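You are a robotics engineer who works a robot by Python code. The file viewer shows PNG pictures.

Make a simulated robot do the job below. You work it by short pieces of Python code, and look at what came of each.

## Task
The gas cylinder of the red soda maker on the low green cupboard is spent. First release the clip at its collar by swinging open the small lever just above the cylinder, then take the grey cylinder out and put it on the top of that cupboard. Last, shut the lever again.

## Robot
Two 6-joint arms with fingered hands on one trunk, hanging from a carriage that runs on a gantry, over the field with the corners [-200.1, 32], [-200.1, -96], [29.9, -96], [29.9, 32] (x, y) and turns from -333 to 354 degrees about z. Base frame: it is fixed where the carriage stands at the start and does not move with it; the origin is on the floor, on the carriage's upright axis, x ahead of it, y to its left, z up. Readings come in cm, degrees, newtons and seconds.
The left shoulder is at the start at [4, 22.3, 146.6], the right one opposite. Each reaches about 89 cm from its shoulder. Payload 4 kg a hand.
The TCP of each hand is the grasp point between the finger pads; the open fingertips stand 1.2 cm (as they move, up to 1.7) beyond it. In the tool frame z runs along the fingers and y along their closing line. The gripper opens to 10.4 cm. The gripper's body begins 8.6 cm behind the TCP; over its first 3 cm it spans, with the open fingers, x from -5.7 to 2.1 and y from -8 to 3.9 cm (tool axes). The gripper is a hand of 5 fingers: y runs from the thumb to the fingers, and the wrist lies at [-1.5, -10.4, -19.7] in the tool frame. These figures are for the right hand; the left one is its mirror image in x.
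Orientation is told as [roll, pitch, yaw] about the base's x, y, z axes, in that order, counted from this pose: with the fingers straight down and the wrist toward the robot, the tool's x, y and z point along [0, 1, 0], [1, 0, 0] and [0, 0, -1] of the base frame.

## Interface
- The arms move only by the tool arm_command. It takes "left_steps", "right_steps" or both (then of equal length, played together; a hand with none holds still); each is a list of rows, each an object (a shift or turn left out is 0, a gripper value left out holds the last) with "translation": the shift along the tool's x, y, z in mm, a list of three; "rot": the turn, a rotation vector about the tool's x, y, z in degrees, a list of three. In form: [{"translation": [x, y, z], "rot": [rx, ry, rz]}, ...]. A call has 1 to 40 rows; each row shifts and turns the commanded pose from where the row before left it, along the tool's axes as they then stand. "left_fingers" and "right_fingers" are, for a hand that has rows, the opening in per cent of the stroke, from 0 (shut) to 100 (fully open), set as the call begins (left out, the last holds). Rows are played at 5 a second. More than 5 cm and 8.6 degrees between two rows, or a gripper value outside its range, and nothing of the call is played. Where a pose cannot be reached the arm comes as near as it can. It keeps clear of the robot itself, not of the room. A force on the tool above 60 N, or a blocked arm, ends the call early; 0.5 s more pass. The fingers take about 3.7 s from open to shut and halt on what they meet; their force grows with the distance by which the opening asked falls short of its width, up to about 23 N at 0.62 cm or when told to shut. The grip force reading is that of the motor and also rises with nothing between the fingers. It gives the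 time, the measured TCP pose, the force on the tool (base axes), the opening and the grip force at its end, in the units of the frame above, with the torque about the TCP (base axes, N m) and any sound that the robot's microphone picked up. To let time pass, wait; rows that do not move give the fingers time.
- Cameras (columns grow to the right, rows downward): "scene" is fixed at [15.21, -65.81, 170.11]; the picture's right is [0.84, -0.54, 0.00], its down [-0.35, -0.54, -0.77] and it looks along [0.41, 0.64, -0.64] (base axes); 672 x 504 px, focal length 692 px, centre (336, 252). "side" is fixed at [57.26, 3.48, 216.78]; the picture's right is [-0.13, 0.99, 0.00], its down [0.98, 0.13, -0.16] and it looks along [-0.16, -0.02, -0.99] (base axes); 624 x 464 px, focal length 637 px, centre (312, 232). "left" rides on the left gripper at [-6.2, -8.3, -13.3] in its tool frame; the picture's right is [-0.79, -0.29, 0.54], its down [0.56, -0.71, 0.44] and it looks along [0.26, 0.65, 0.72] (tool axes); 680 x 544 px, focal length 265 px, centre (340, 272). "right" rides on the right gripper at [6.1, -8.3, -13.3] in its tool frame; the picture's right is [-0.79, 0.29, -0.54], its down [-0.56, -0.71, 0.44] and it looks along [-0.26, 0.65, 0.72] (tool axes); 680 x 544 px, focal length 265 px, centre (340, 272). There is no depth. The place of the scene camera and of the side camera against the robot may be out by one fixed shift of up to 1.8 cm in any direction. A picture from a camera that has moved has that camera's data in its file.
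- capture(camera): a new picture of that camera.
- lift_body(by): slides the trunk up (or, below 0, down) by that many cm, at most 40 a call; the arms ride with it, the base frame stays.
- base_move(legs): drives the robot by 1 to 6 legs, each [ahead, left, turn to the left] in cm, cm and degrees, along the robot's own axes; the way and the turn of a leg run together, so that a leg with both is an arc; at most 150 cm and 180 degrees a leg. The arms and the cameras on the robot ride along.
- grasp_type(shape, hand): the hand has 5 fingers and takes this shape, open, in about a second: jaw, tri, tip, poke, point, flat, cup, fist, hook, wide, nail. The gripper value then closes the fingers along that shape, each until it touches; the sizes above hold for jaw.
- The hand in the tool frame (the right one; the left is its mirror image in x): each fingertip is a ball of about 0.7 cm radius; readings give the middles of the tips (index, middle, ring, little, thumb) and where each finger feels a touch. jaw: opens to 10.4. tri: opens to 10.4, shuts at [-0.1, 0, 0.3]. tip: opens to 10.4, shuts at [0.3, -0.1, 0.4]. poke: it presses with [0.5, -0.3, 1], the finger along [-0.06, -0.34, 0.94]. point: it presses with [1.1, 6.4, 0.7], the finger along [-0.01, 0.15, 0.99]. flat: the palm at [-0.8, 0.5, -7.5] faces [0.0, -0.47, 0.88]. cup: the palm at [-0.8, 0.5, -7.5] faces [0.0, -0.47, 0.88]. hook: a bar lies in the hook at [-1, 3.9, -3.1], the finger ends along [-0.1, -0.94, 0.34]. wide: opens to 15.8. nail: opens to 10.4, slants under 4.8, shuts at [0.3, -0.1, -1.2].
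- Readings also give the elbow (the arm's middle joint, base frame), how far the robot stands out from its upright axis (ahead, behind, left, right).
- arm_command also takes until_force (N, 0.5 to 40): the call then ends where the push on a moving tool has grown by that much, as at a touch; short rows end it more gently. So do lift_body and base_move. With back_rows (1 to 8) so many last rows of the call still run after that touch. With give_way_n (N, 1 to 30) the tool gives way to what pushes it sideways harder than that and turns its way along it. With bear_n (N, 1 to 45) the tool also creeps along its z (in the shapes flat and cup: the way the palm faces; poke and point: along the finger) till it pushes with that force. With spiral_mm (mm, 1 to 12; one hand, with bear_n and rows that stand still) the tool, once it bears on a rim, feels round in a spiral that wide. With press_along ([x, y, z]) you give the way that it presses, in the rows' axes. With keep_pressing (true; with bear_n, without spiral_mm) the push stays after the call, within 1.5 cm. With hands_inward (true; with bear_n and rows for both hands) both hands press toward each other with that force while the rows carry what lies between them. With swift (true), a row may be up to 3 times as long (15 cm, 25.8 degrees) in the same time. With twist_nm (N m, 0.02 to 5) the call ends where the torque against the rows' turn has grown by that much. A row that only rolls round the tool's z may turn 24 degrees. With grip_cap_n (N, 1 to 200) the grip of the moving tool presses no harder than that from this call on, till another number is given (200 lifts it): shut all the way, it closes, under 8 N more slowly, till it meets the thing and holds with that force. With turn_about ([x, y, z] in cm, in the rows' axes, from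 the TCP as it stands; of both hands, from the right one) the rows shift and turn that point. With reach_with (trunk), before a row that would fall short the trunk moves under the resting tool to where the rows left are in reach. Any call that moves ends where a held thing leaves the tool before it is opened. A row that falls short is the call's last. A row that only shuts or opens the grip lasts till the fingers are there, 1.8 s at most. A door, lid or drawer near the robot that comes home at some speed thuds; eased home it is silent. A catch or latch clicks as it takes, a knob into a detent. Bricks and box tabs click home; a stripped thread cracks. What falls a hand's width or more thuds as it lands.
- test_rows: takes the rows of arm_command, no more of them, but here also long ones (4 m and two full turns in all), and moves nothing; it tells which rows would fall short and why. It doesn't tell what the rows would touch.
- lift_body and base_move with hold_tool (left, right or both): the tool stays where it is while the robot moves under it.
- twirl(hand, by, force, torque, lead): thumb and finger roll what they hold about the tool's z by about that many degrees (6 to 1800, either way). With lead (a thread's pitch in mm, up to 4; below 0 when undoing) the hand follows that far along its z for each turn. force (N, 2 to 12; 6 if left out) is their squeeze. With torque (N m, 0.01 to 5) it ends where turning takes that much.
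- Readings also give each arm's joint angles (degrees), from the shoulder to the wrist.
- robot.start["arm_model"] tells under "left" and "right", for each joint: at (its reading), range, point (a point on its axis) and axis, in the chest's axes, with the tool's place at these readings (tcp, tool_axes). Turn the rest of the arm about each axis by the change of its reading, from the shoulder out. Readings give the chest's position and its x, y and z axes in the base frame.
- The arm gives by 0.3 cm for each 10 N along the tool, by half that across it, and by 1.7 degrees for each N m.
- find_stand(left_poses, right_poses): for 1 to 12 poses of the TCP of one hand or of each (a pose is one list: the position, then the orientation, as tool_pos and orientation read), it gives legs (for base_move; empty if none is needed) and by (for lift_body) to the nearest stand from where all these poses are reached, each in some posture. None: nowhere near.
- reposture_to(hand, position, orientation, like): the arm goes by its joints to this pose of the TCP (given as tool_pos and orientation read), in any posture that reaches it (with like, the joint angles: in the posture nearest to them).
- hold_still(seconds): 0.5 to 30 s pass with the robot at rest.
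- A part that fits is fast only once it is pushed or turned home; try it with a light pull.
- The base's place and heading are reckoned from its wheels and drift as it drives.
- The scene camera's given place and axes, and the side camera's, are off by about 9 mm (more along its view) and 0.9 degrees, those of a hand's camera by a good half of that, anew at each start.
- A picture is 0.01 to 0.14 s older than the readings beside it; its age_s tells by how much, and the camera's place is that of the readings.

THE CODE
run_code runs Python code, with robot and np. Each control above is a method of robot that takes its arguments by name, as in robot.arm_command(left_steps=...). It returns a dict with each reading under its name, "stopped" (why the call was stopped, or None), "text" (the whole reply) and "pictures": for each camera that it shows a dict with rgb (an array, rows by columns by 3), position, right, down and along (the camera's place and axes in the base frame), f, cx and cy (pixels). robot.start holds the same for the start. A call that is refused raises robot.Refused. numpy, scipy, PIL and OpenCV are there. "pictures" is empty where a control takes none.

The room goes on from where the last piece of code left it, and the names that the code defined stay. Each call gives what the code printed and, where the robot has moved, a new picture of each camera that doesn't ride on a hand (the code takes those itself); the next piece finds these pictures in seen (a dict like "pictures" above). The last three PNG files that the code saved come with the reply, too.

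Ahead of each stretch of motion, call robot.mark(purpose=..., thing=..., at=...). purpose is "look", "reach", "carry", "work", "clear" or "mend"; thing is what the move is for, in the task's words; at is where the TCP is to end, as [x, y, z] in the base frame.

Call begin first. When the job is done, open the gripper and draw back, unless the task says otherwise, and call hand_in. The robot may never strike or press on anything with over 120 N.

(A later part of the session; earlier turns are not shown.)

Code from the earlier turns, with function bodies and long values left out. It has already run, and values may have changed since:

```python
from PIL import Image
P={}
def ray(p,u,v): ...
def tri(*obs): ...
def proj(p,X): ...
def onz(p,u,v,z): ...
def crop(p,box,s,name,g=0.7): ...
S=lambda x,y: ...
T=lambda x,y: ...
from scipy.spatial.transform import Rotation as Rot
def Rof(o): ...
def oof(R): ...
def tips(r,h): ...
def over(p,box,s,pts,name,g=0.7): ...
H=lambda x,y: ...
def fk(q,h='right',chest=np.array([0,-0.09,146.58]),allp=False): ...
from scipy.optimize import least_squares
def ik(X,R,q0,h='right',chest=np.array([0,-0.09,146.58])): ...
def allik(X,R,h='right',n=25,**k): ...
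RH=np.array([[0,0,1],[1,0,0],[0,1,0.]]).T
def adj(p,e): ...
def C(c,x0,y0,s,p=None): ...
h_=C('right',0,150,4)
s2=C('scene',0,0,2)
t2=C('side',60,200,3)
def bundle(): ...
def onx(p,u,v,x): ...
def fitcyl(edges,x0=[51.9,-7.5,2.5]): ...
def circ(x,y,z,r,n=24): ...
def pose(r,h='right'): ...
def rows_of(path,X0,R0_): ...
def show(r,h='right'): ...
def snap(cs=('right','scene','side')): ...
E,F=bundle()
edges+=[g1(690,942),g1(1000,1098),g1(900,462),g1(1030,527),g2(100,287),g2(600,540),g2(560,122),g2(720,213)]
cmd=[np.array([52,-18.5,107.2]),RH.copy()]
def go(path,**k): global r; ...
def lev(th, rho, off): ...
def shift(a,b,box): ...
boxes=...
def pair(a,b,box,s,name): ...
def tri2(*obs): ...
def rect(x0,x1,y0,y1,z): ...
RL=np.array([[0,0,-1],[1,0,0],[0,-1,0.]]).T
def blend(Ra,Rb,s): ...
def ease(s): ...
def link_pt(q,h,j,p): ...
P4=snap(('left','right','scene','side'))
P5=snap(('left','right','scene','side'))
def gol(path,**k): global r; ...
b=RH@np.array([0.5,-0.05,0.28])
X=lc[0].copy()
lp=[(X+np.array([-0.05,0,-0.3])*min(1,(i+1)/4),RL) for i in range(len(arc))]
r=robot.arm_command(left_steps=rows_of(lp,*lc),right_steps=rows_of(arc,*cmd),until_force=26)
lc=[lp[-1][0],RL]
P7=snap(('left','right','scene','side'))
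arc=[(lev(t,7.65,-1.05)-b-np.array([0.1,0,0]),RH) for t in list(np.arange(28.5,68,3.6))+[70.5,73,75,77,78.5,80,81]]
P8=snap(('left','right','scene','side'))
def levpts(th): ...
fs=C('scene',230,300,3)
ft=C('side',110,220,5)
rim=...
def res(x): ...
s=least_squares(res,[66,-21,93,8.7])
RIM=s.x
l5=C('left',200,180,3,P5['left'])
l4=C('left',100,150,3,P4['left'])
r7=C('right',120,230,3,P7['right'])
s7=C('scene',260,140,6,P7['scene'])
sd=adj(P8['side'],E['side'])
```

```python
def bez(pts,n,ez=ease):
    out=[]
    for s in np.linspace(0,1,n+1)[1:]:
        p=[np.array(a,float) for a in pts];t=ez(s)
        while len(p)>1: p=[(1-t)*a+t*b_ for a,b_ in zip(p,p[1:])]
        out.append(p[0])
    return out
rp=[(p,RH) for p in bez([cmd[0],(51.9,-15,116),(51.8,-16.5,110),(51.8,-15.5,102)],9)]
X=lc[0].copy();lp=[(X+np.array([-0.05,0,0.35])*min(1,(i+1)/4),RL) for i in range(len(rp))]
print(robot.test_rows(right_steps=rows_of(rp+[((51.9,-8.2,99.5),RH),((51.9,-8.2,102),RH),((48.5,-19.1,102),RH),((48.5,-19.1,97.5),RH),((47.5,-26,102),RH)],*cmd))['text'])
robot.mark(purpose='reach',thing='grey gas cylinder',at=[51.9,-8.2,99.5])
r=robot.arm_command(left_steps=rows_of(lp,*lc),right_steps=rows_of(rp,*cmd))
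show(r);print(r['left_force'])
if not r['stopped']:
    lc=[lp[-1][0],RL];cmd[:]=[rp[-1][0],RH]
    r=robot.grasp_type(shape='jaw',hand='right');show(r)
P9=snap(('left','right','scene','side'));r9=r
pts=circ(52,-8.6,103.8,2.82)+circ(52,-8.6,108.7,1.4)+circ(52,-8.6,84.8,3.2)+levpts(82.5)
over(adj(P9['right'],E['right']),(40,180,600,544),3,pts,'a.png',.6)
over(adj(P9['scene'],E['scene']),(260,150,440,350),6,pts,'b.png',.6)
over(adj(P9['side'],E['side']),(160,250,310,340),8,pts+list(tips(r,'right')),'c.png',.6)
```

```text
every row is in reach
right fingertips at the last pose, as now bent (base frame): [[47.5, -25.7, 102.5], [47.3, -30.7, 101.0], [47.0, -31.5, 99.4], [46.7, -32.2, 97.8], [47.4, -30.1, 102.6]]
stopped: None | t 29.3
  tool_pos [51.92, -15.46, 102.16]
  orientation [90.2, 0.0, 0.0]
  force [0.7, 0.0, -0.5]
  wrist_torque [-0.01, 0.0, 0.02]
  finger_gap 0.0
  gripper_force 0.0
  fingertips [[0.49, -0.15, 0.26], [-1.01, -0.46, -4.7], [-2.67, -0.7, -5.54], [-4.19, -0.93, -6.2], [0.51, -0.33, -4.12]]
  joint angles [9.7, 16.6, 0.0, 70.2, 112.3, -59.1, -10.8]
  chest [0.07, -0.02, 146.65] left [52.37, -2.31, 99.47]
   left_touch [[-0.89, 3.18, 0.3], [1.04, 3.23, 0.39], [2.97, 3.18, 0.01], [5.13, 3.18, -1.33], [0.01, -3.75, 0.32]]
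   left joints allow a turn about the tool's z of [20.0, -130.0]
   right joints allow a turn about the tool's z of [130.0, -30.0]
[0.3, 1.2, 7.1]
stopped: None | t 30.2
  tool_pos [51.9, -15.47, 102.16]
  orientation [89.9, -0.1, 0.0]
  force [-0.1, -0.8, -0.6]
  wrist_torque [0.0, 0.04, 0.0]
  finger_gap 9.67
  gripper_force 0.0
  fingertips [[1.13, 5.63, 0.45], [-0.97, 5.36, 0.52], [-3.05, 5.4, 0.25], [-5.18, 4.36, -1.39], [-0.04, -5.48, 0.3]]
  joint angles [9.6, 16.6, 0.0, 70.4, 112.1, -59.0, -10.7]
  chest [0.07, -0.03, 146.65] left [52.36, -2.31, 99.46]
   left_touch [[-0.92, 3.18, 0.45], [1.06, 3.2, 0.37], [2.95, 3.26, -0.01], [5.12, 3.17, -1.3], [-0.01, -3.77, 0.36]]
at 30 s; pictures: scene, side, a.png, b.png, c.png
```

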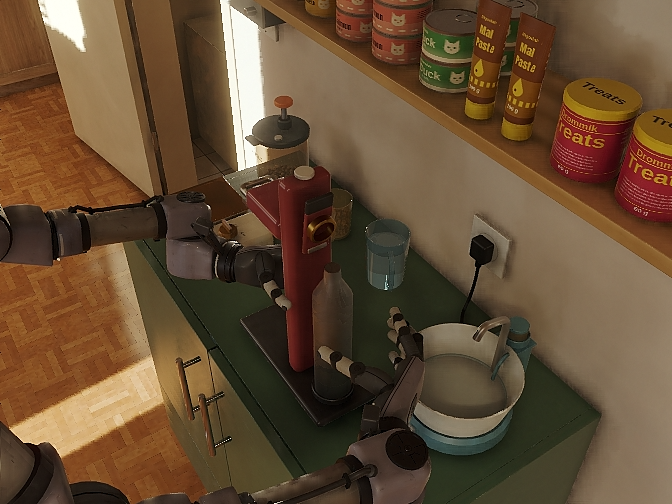

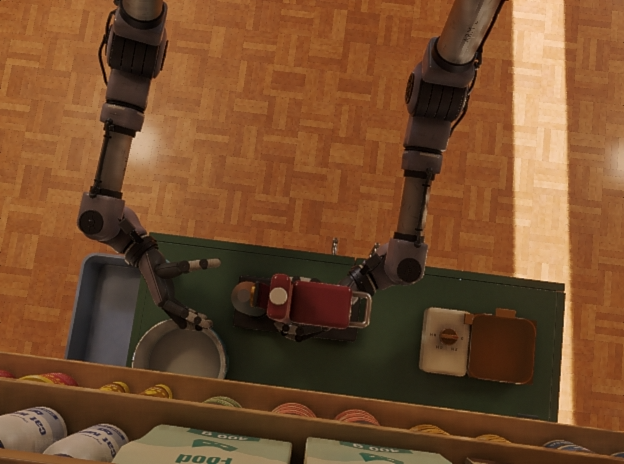

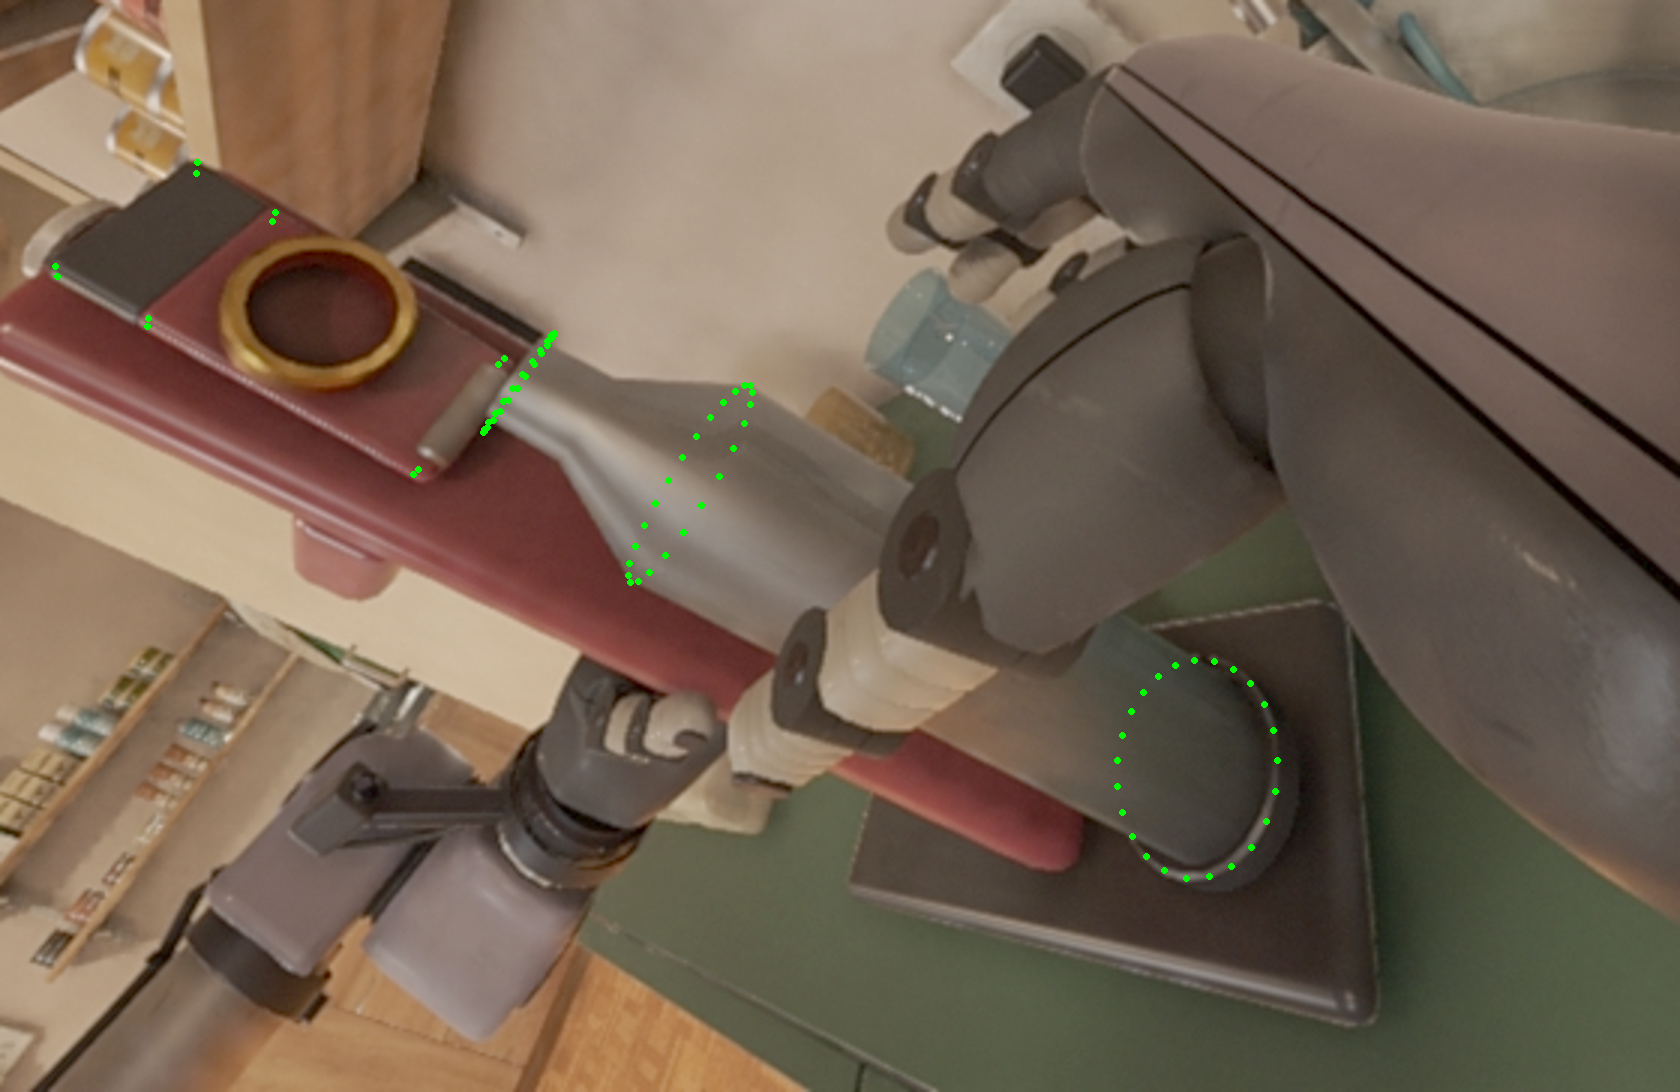

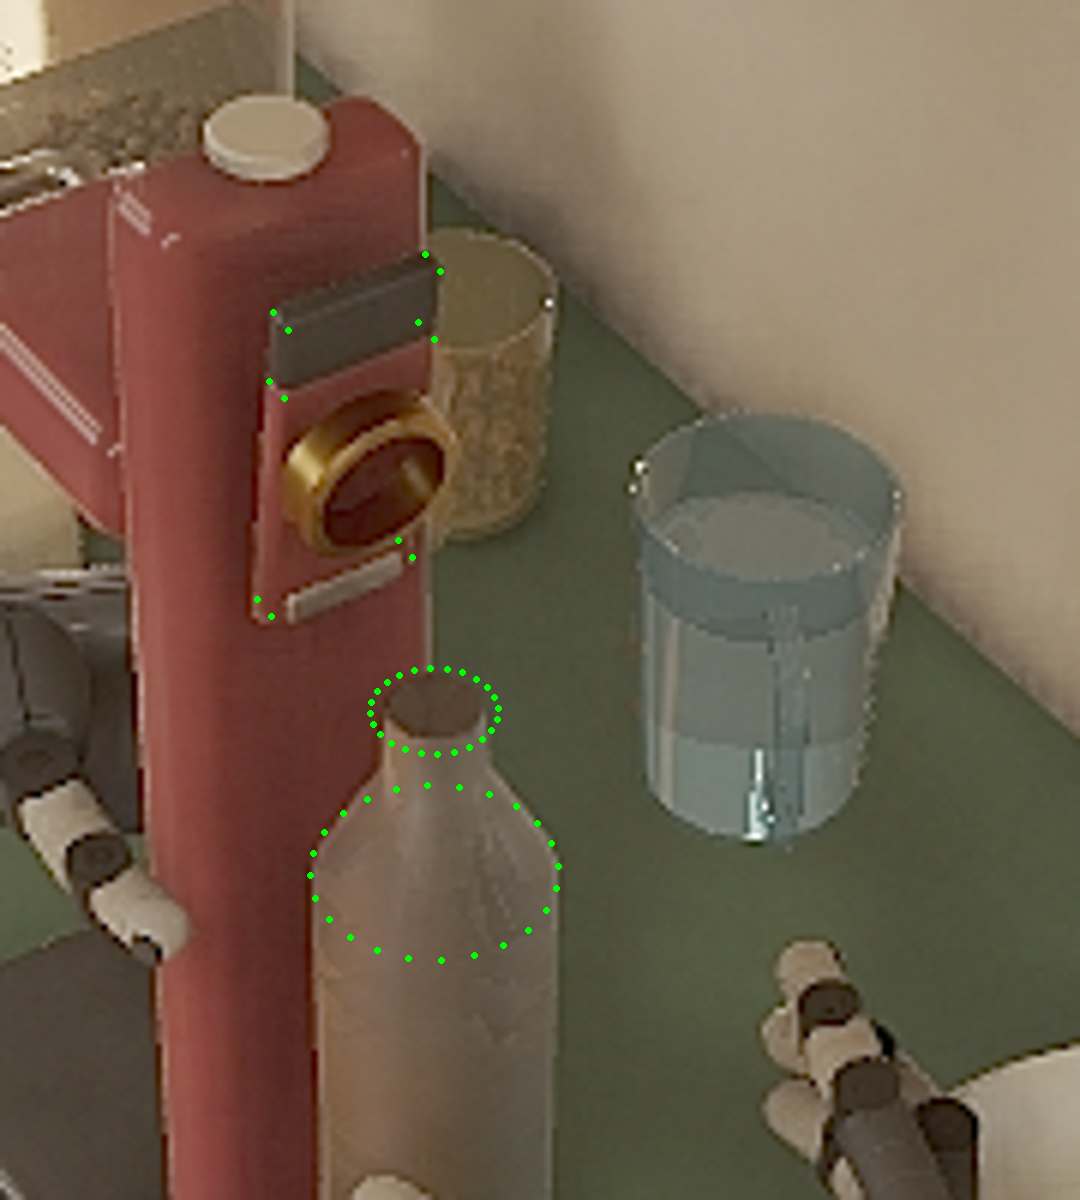

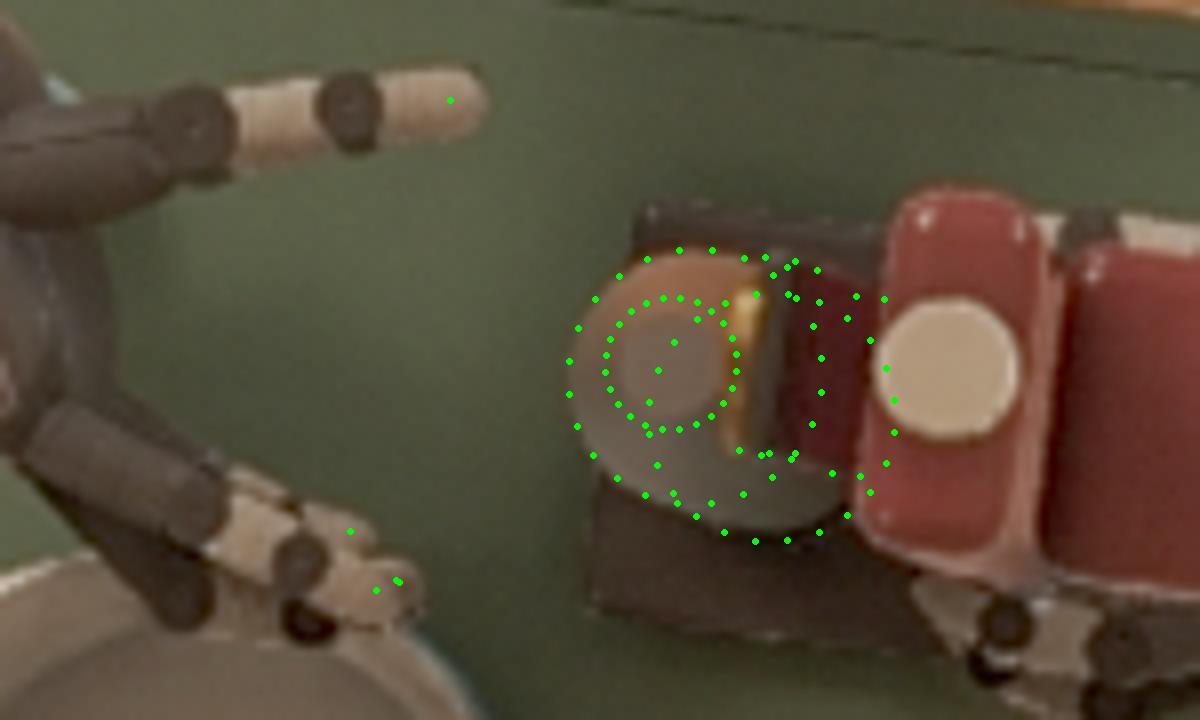

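```python
G=np.array([52.0,-8.45,99.3])
robot.mark(purpose='reach',thing='grey gas cylinder',at=G.tolist())
go([(p,RH) for p in bez([cmd[0],(52,-12,100),G],5)],right_fingers=76)
if not r['stopped']:
    go([(G,RH)]*8,right_fingers=0)
P10=snap(('left','right','scene','side'));r10=r
over(adj(P10['right'],E['right']),(40,180,600,544),3,pts,'a.png',.6)
over(adj(P10['side'],E['side']),(160,250,310,340),8,circ(52,-8.6,103.8,2.82)+list(tips(r,'right')),'c.png',.6)
```

```text
stopped: None | t 31.8
  tool_pos [52.1, -8.43, 99.36]
  orientation [90.0, -0.1, 0.0]
  force [-0.3, 1.1, -1.0]
  wrist_torque [-0.03, 0.0, 0.0]
  finger_gap 7.99
  gripper_force 0.0
  fingertips [[1.05, 4.52, 0.49], [-1.01, 4.59, 0.41], [-2.9, 4.58, -0.01], [-5.3, 4.56, -1.36], [-0.11, -4.56, 0.28]]
  joint angles [11.0, 7.9, 0.0, 65.9, 106.4, -57.2, -15.3]
  chest [0.07, -0.03, 146.65] left [52.34, -2.32, 99.45]
   left_touch [[-0.88, 3.14, 0.33], [1.03, 3.21, 0.47], [2.84, 3.16, -0.05], [5.16, 3.22, -1.34], [-0.02, -3.77, 0.31]]
   right joints allow a turn about the tool's z of [130.0, -20.0]
   heard pop
stopped: None | t 35.7
  tool_pos [52.07, -8.44, 99.36]
  orientation [89.9, -0.1, 0.0]
  force [0.7, 0.7, 1.1]
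  wrist_torque [-0.03, -0.06, 0.03]
  finger_gap 4.39
  gripper_force 22.7
  fingertips [[0.74, 2.93, 0.38], [-1.02, 2.89, 0.41], [-2.94, 2.98, -0.03], [-4.87, 2.93, -1.2], [0.03, -3.33, 0.29]]
  joint angles [11.0, 7.9, 0.0, 66.0, 106.4, -57.2, -15.3]
  chest [0.06, -0.02, 146.65] left [52.12, -2.24, 99.36]
   left_mean force [-0.56, 0.34, 7.7]
   left_touch [[-0.94, 3.24, 0.39], [0.99, 3.26, 0.43], [2.81, 3.24, 0.07], [5.07, 3.05, -1.46], [-0.12, -3.79, 0.27]]
   right_mean force [0.3, 0.31, 0.25]
   right_touch [[0.83, 2.42, 0.3], [-1.01, 2.5, 0.42], [-2.94, 2.5, -0.07], [-4.87, 2.44, -1.12], [-0.03, -2.91, 0.16]]
   right joints allow a turn about the tool's z of [130.0, -20.0]
at 36 s; pictures: scene, side, a.png, c.png
```

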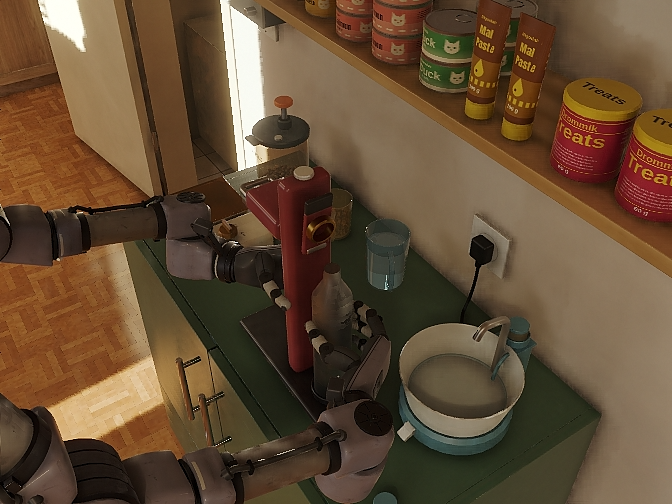

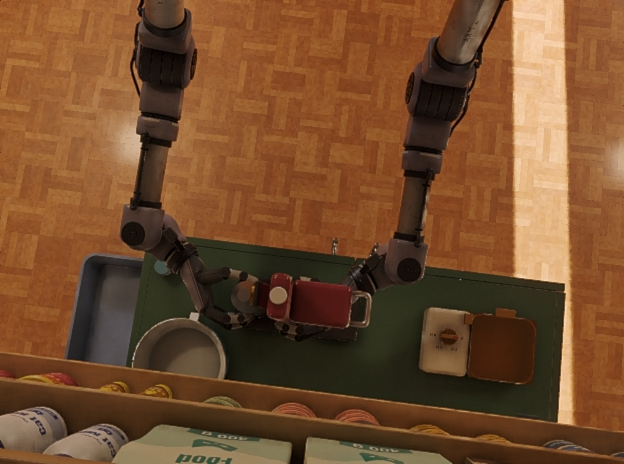

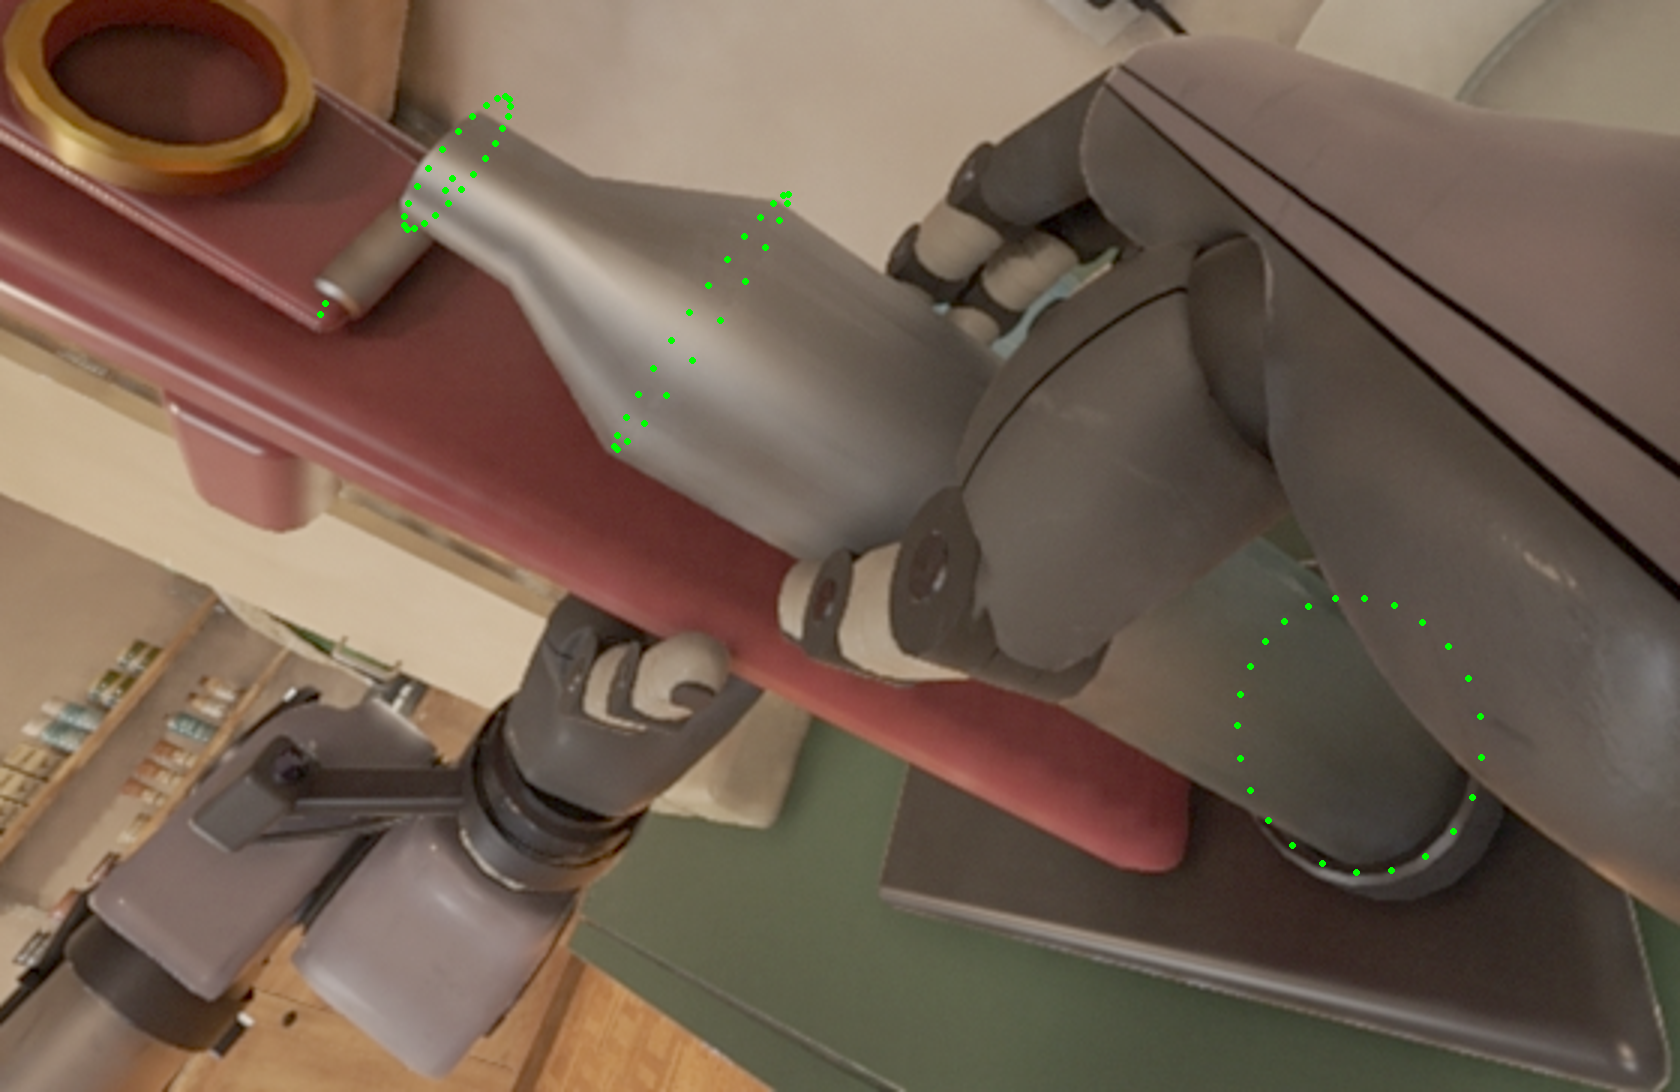

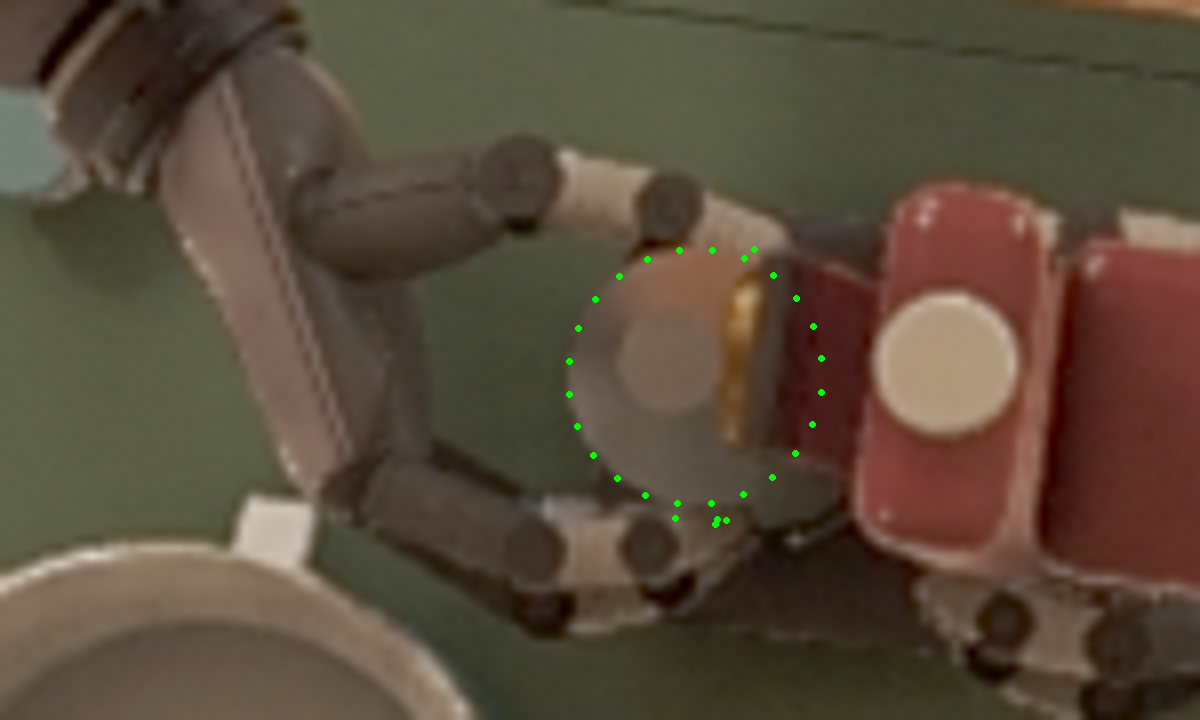

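```python
robot.mark(purpose='carry',thing='grey gas cylinder',at=[48.8,-19.3,97.8])
go([(G+np.array([0,0,d]),RH) for d in (0.3,0.7,1.2,1.7,2.2,2.7)],until_force=22)
print(r['left_force'])
P11=snap(('left','right','scene','side'));r11=r
crop(P11['right'],(40,130,640,544),2,'a.png',.6)
crop(P11['left'],(190,280,560,520),4,'b.png',.6)
d=np.abs(P11['scene']['rgb'].astype(int)-P['scene']['rgb']).sum(2)
Image.fromarray(np.clip(d*3,0,255).astype(np.uint8)).resize((1344,1008)).save('c.png')
```

```text
stopped: None | t 38.1
  tool_pos [52.13, -8.4, 101.92]
  orientation [89.9, -0.1, 0.0]
  force [0.0, -0.3, -5.7]
  wrist_torque [0.01, 0.0, -0.03]
  finger_gap 4.27
  gripper_force 22.8
  fingertips [[0.74, 2.93, 0.38], [-1.02, 2.89, 0.41], [-2.82, 2.96, -0.02], [-4.89, 2.77, -1.24], [0.15, -3.51, 0.26]]
  joint angles [8.6, 8.1, 0.0, 74.6, 102.7, -55.4, -8.1]
  chest [0.04, -0.03, 146.65] left [52.11, -2.23, 99.36]
   left_touch [[-0.88, 3.13, 0.41], [0.91, 3.2, 0.38], [2.88, 3.24, -0.01], [5.15, 3.06, -1.33], [-0.17, -3.82, 0.3]]
   right_touch [[0.81, 2.51, 0.2], [-0.99, 2.45, 0.29], [-2.76, 2.48, -0.04], [-4.91, 2.33, -1.06], [0.13, -3.04, 0.21]]
   right joints allow a turn about the tool's z of [140.0, -30.0]
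[-0.3, -0.6, 8.2]
at 38 s; pictures: scene, side, a.png, b.png, c.png
```

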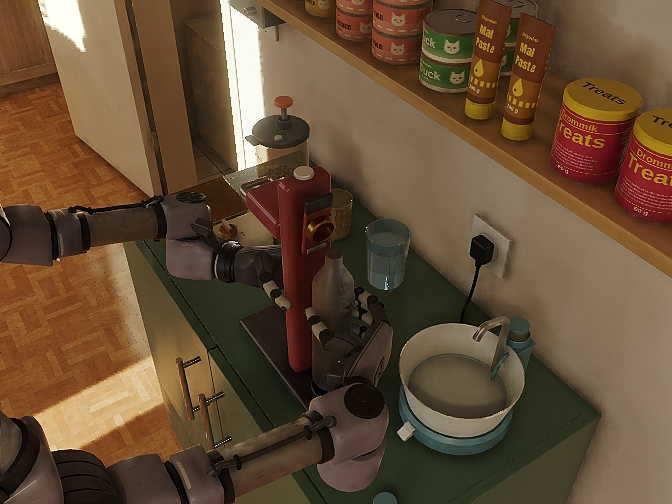

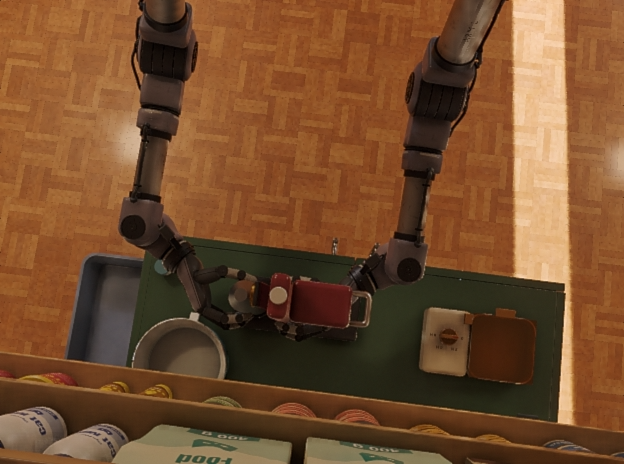

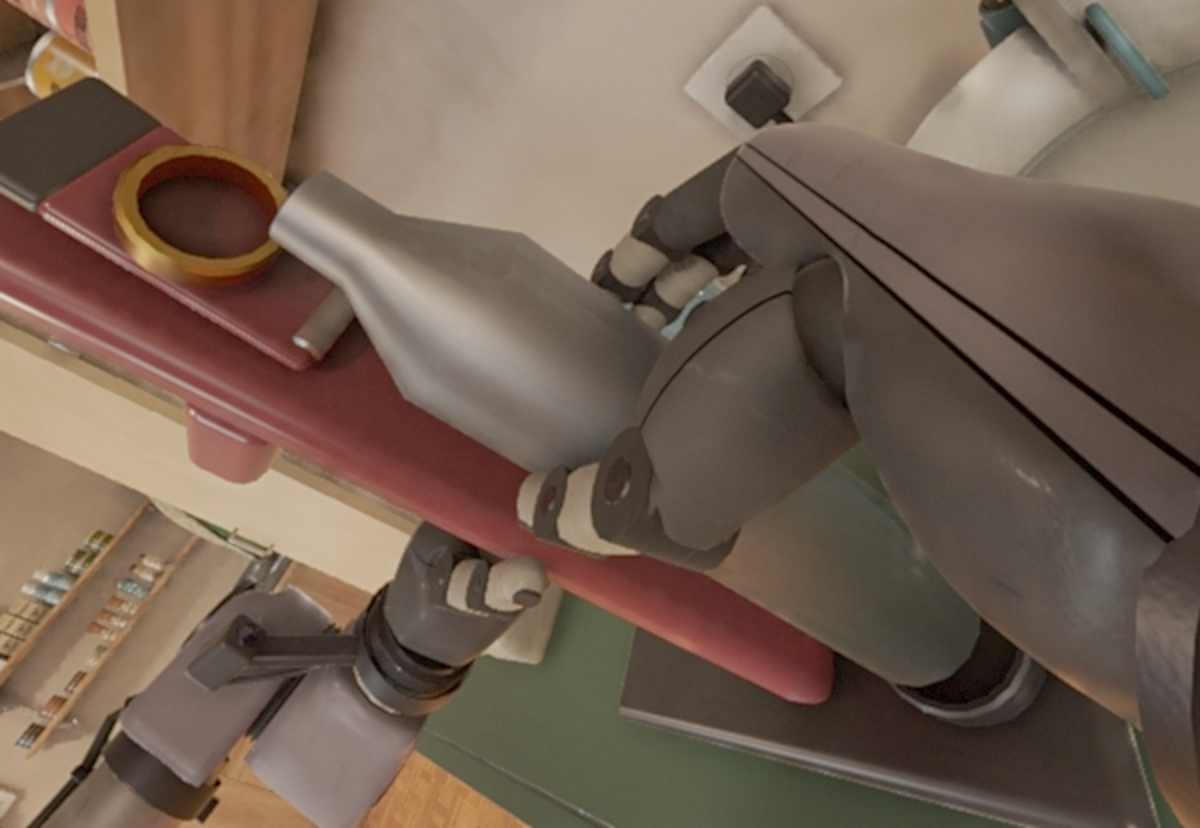

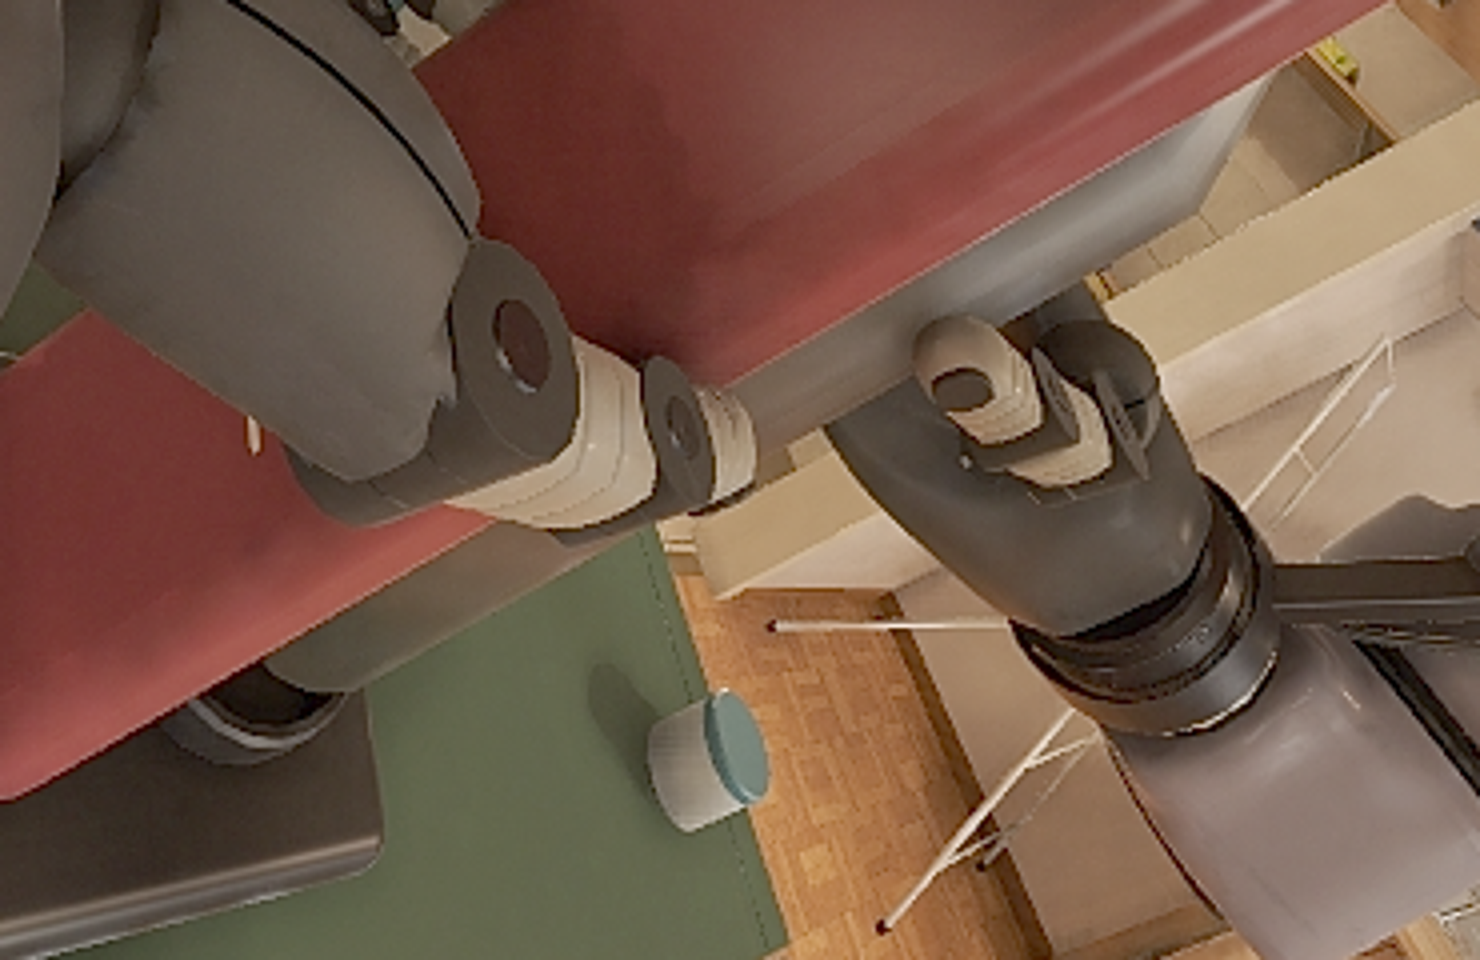

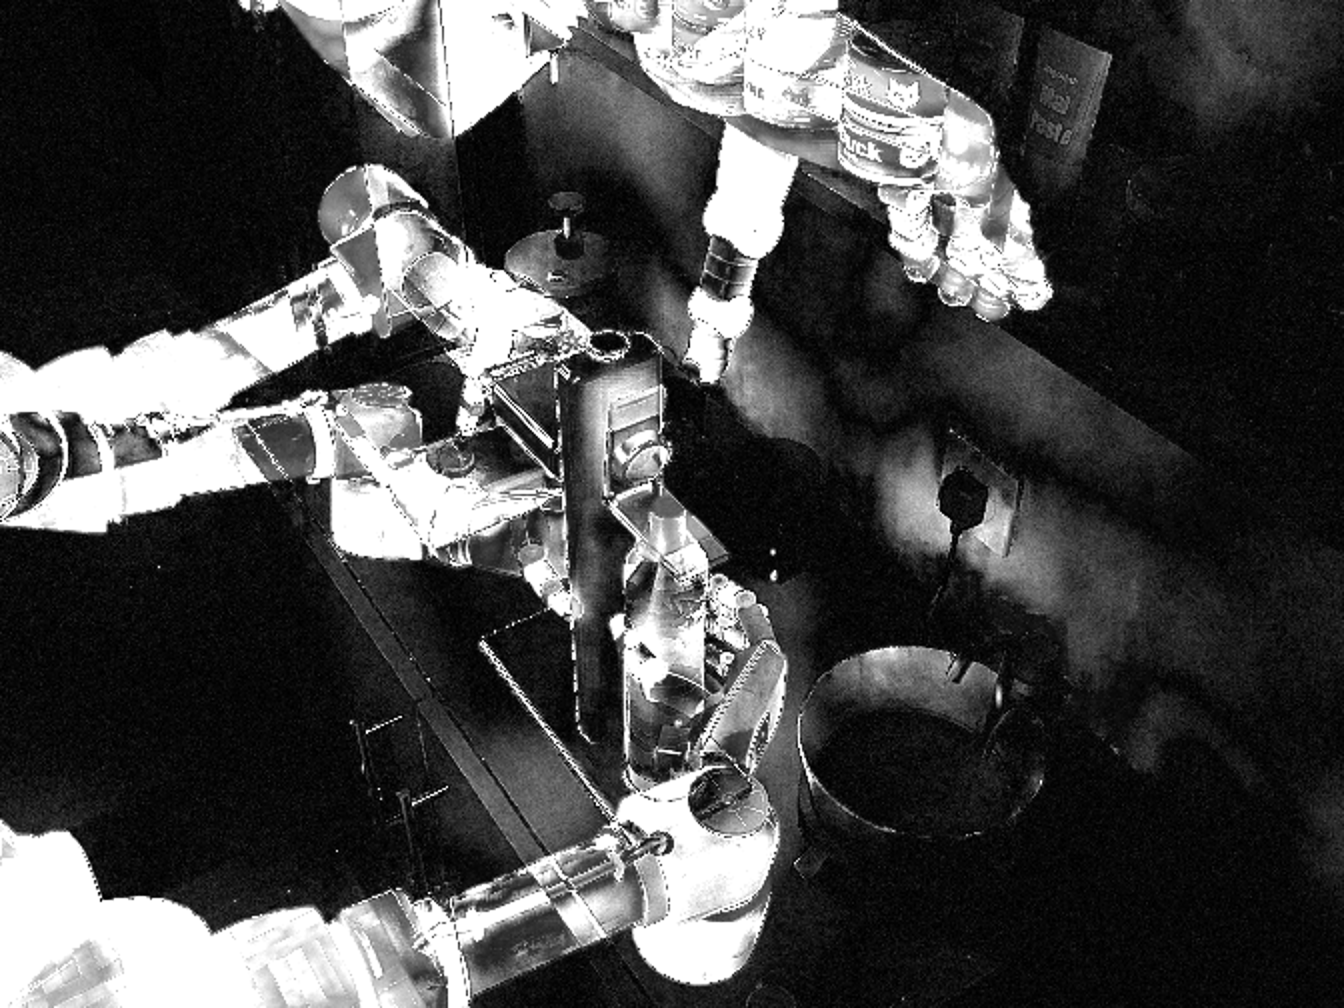

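```python
ra=C('right',40,130,2,P11['right']);lb=C('left',190,280,4,P11['left'])
ed=[ra(406,399),ra(520,466),ra(720,581),ra(890,680),ra(524,235),ra(660,332),ra(845,466),ra(885,497),lb(1195,217),lb(1050,297),lb(800,438),lb(620,541),lb(370,683)]
def fitaxis(ed,x0):
    def res(x):
        a=np.array([x[2],x[3],1]);out=[]
        for c,p,u,v in ed:
            o,d=ray(adj(p,E[c]),u,v);n=np.cross(d,a);n/=np.linalg.norm(n);out.append(abs((np.array([x[0],x[1],100])-o)@n)-x[4])
        return out
    s=least_squares(res,x0);print(np.round(s.x[[0,1,4]],2),'tilt',np.round(np.degrees(s.x[2:4]),2),np.round(s.fun,2))
fitaxis(ed,[52,-8.6,0,0,2.8])
print('neck in hand cam',shift(P10['right'],P11['right'],(200,160,320,225)))
pair(P10['side'],P11['side'],(215,270,295,330),9,'a.png')
print(proj(adj(P11['side'],E['side']),(52,-8.6,108.7)),proj(adj(P11['side'],E['side']),(52.06,-8.56,111.26)))
over(adj(P11['scene'],E['scene']),(290,230,390,410),6,circ(52.06,-8.56,111.26,1.1)+circ(52.06,-8.56,106.36,2.82)+circ(52.06,-8.56,86.2,2.82),'b.png',.6)
for o in ([35,0,0],[35,0,15],[35,-15,15],[40,0,25]):
    Rc=Rof(o);q=np.array(r['right_joint angles']);print(o,'finger',np.round(Rc@[-0.06,-0.34,0.94],2))
    for X in [(50,-20,113),(52,-8,122)]+[lev(t,8,1) for t in (82,60,30,0)]:
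        q,e=ik(np.array(X),Rc,q);print('  ',np.round(X,1),np.round(q),round(e,2))
```

```text
[51.95 -8.45  2.77] tilt [1.17 0.13] [ 0.02  0.03 -0.02 -0.04  0.01  0.03  0.01 -0.06  0.01 -0.02 -0.02  0.01
  0.02]
neck in hand cam (array([8.9 , 3.47], dtype=float32), 0.846)
[243.92141129 295.47618962] [242.4261732  294.97255524]
[35, 0, 0] finger [-0.34  0.49 -0.8 ]
   [ 50 -20 113] [  7.  13.   0. 121.  38. -83.  26.] 0.0
   [ 52  -8 122] [  22.  -21.    0.  121.    8. -102.   17.] 0.0
   [ 52.   -4.6 117.7] [ 17. -23.   0. 116.   8. -94.  14.] 1.36
   [ 52.   -7.6 117. ] [ 16. -20.   0. 118.   9. -94.  15.] 0.0
   [ 52.  -10.9 114.5] [ 13. -11.   0. 118.  17. -91.  17.] 0.0
   [ 52.  -12.5 110.6] [ 10.  -7.   0. 114.  22. -84.  17.] 0.0
[35, 0, 15] finger [-0.46  0.39 -0.8 ]
   [ 50 -20 113] [ 12.  18.   0. 115.  53. -86.  16.] 0.0
   [ 52  -8 122] [  25.  -11.    0.  117.   27. -107.   15.] 0.0
   [ 52.   -4.6 117.7] [  21.  -18.    0.  113.   19. -100.    8.] 0.0
   [ 52.   -7.6 117. ] [  20.  -12.    0.  114.   26. -100.   11.] 0.0
   [ 52.  -10.9 114.5] [ 18.  -4.   0. 113.  33. -95.  11.] 0.0
   [ 52.  -12.5 110.6] [ 15.  -0.   0. 109.  37. -89.   8.] 0.0
[35, -15, 15] finger [-0.24  0.44 -0.87]
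   [ 50 -20 113] [  4.  22.   0. 118.  59. -67.   7.] 0.0
   [ 52  -8 122] [ 17. -10.   0. 124.  31. -92.   7.] 0.0
   [ 52.   -4.6 117.7] [ 13. -18.   0. 119.  25. -87.  -1.] 0.0
   [ 52.   -7.6 117. ] [ 13. -10.   0. 120.  32. -85.   2.] 0.0
   [ 52.  -10.9 114.5] [ 10.  -1.   0. 118.  39. -80.   3.] 0.0
   [ 52.  -12.5 110.6] [  7.   3.   0. 113.  44. -73.  -0.] 0.0
[40, 0, 25] finger [-0.54  0.36 -0.76]
   [ 50 -20 113] [ 16.  21.   0. 107.  66. -88.   8.] 0.0
   [ 52  -8 122] [  28.   -4.    0.  112.   44. -106.   16.] 0.0
   [ 52.   -4.6 117.7] [  24.  -11.    0.  108.   36. -102.    9.] 0.0
   [ 52.   -7.6 117. ] [  23.   -4.    0.  108.   42. -100.   10.] 0.0
   [ 52.  -10.9 114.5] [ 21.   2.   0. 106.  49. -96.   8.] 0.0
   [ 52.  -12.5 110.6] [ 19.   5.   0. 102.  51. -91.   4.] 0.0
at 38 s; pictures: a.png, b.png
```

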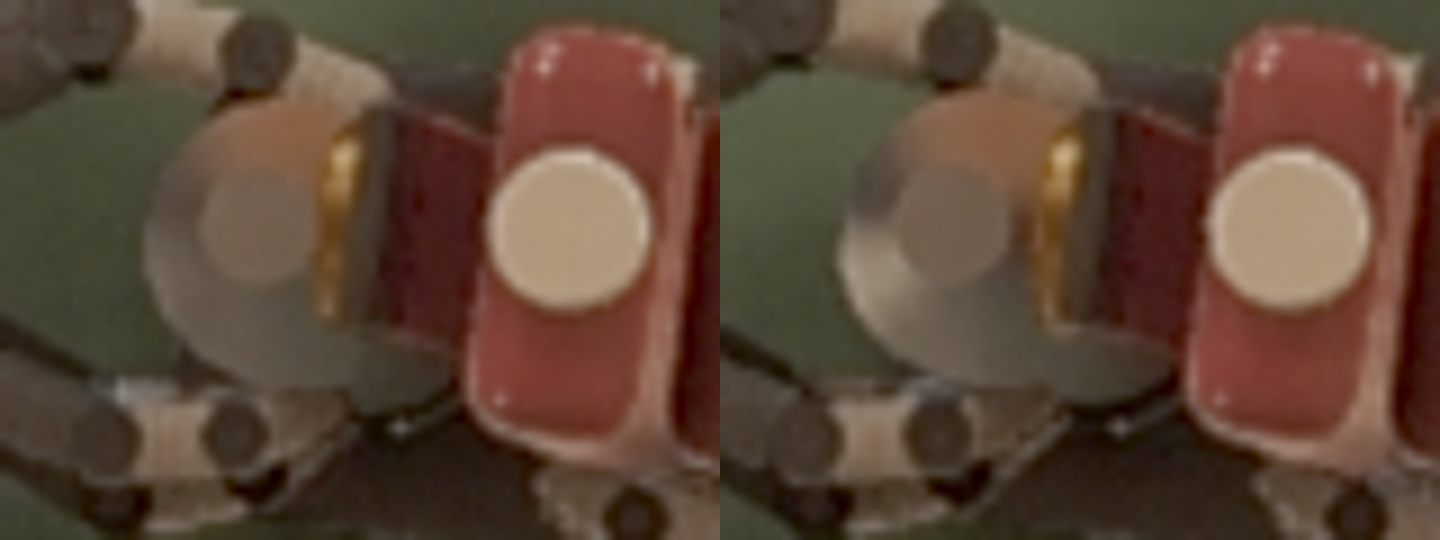

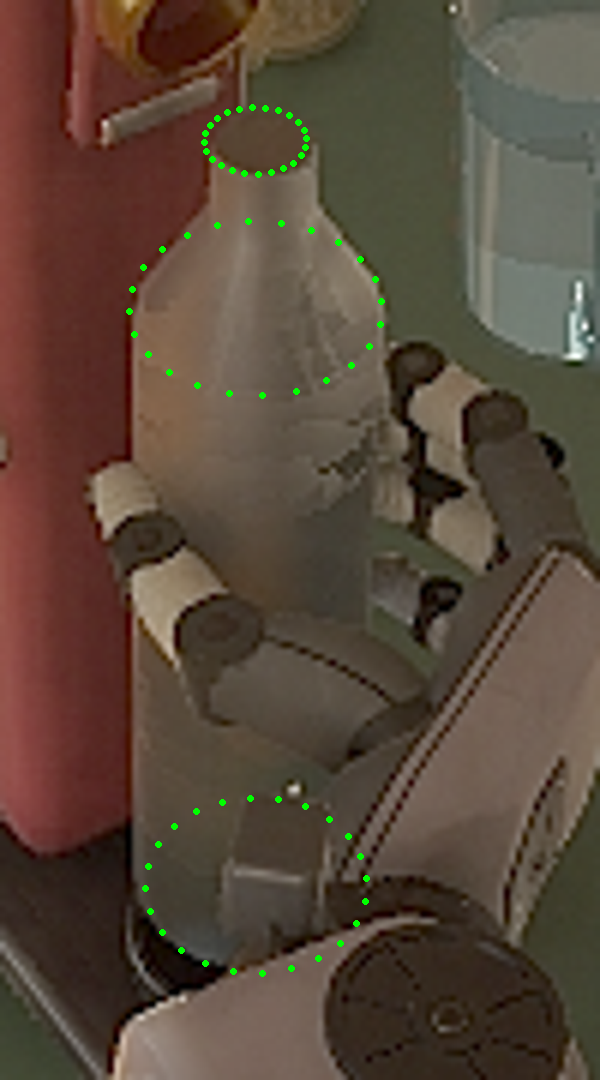

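```python
RP=Rot.from_euler('y',-1.3,degrees=True).as_matrix()@RH
ps=bez([cmd[0],(51.3,-14,102.6),(48.9,-19.6,103),(48.9,-19.6,99.0)],11)
path=[(p,blend(RH,RP,(i+1)/11)) for i,p in enumerate(ps)]
robot.mark(purpose='carry',thing='grey gas cylinder',at=[48.9,-19.6,97.8])
go(path)
P12=snap(('left','right','scene','side'));r12=r
crop(P12['right'],(40,130,640,544),2,'a.png',.6)
crop(P12['left'],(190,280,560,520),4,'b.png',.6)
c0=(48.75,-19.65)
over(adj(P12['scene'],E['scene']),(310,300,450,504),6,circ(*c0,108.25,1.1)+circ(*c0,103.35,2.82)+circ(*c0,83.2,2.82),'c.png',.6)
```

```text
stopped: None | t 40.8
  tool_pos [48.99, -19.58, 99.03]
  orientation [89.7, -1.4, 0.1]
  force [-0.3, -0.5, -5.2]
  wrist_torque [0.01, -0.02, -0.03]
  finger_gap 4.26
  gripper_force 22.9
  fingertips [[0.74, 2.93, 0.38], [-1.02, 2.89, 0.41], [-2.82, 2.96, -0.02], [-4.89, 2.69, -1.27], [-0.08, -3.47, 0.35]]
  joint angles [9.7, 20.6, 0.0, 61.0, 120.5, -65.0, -21.0]
  chest [0.05, -0.02, 146.65] left [52.13, -2.24, 99.36]
   left_touch [[-0.86, 3.21, 0.35], [0.96, 3.14, 0.39], [2.89, 3.19, 0.02], [5.08, 3.1, -1.25], [-0.03, -3.79, 0.3]]
   right_touch [[0.81, 2.43, 0.32], [-1.09, 2.34, 0.33], [-2.81, 2.49, -0.09], [-4.96, 2.33, -1.04], [-0.05, -2.96, 0.2]]
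   right joints allow a turn about the tool's z of [130.0, -20.0]
at 41 s; pictures: scene, side, a.png, b.png, c.png
```

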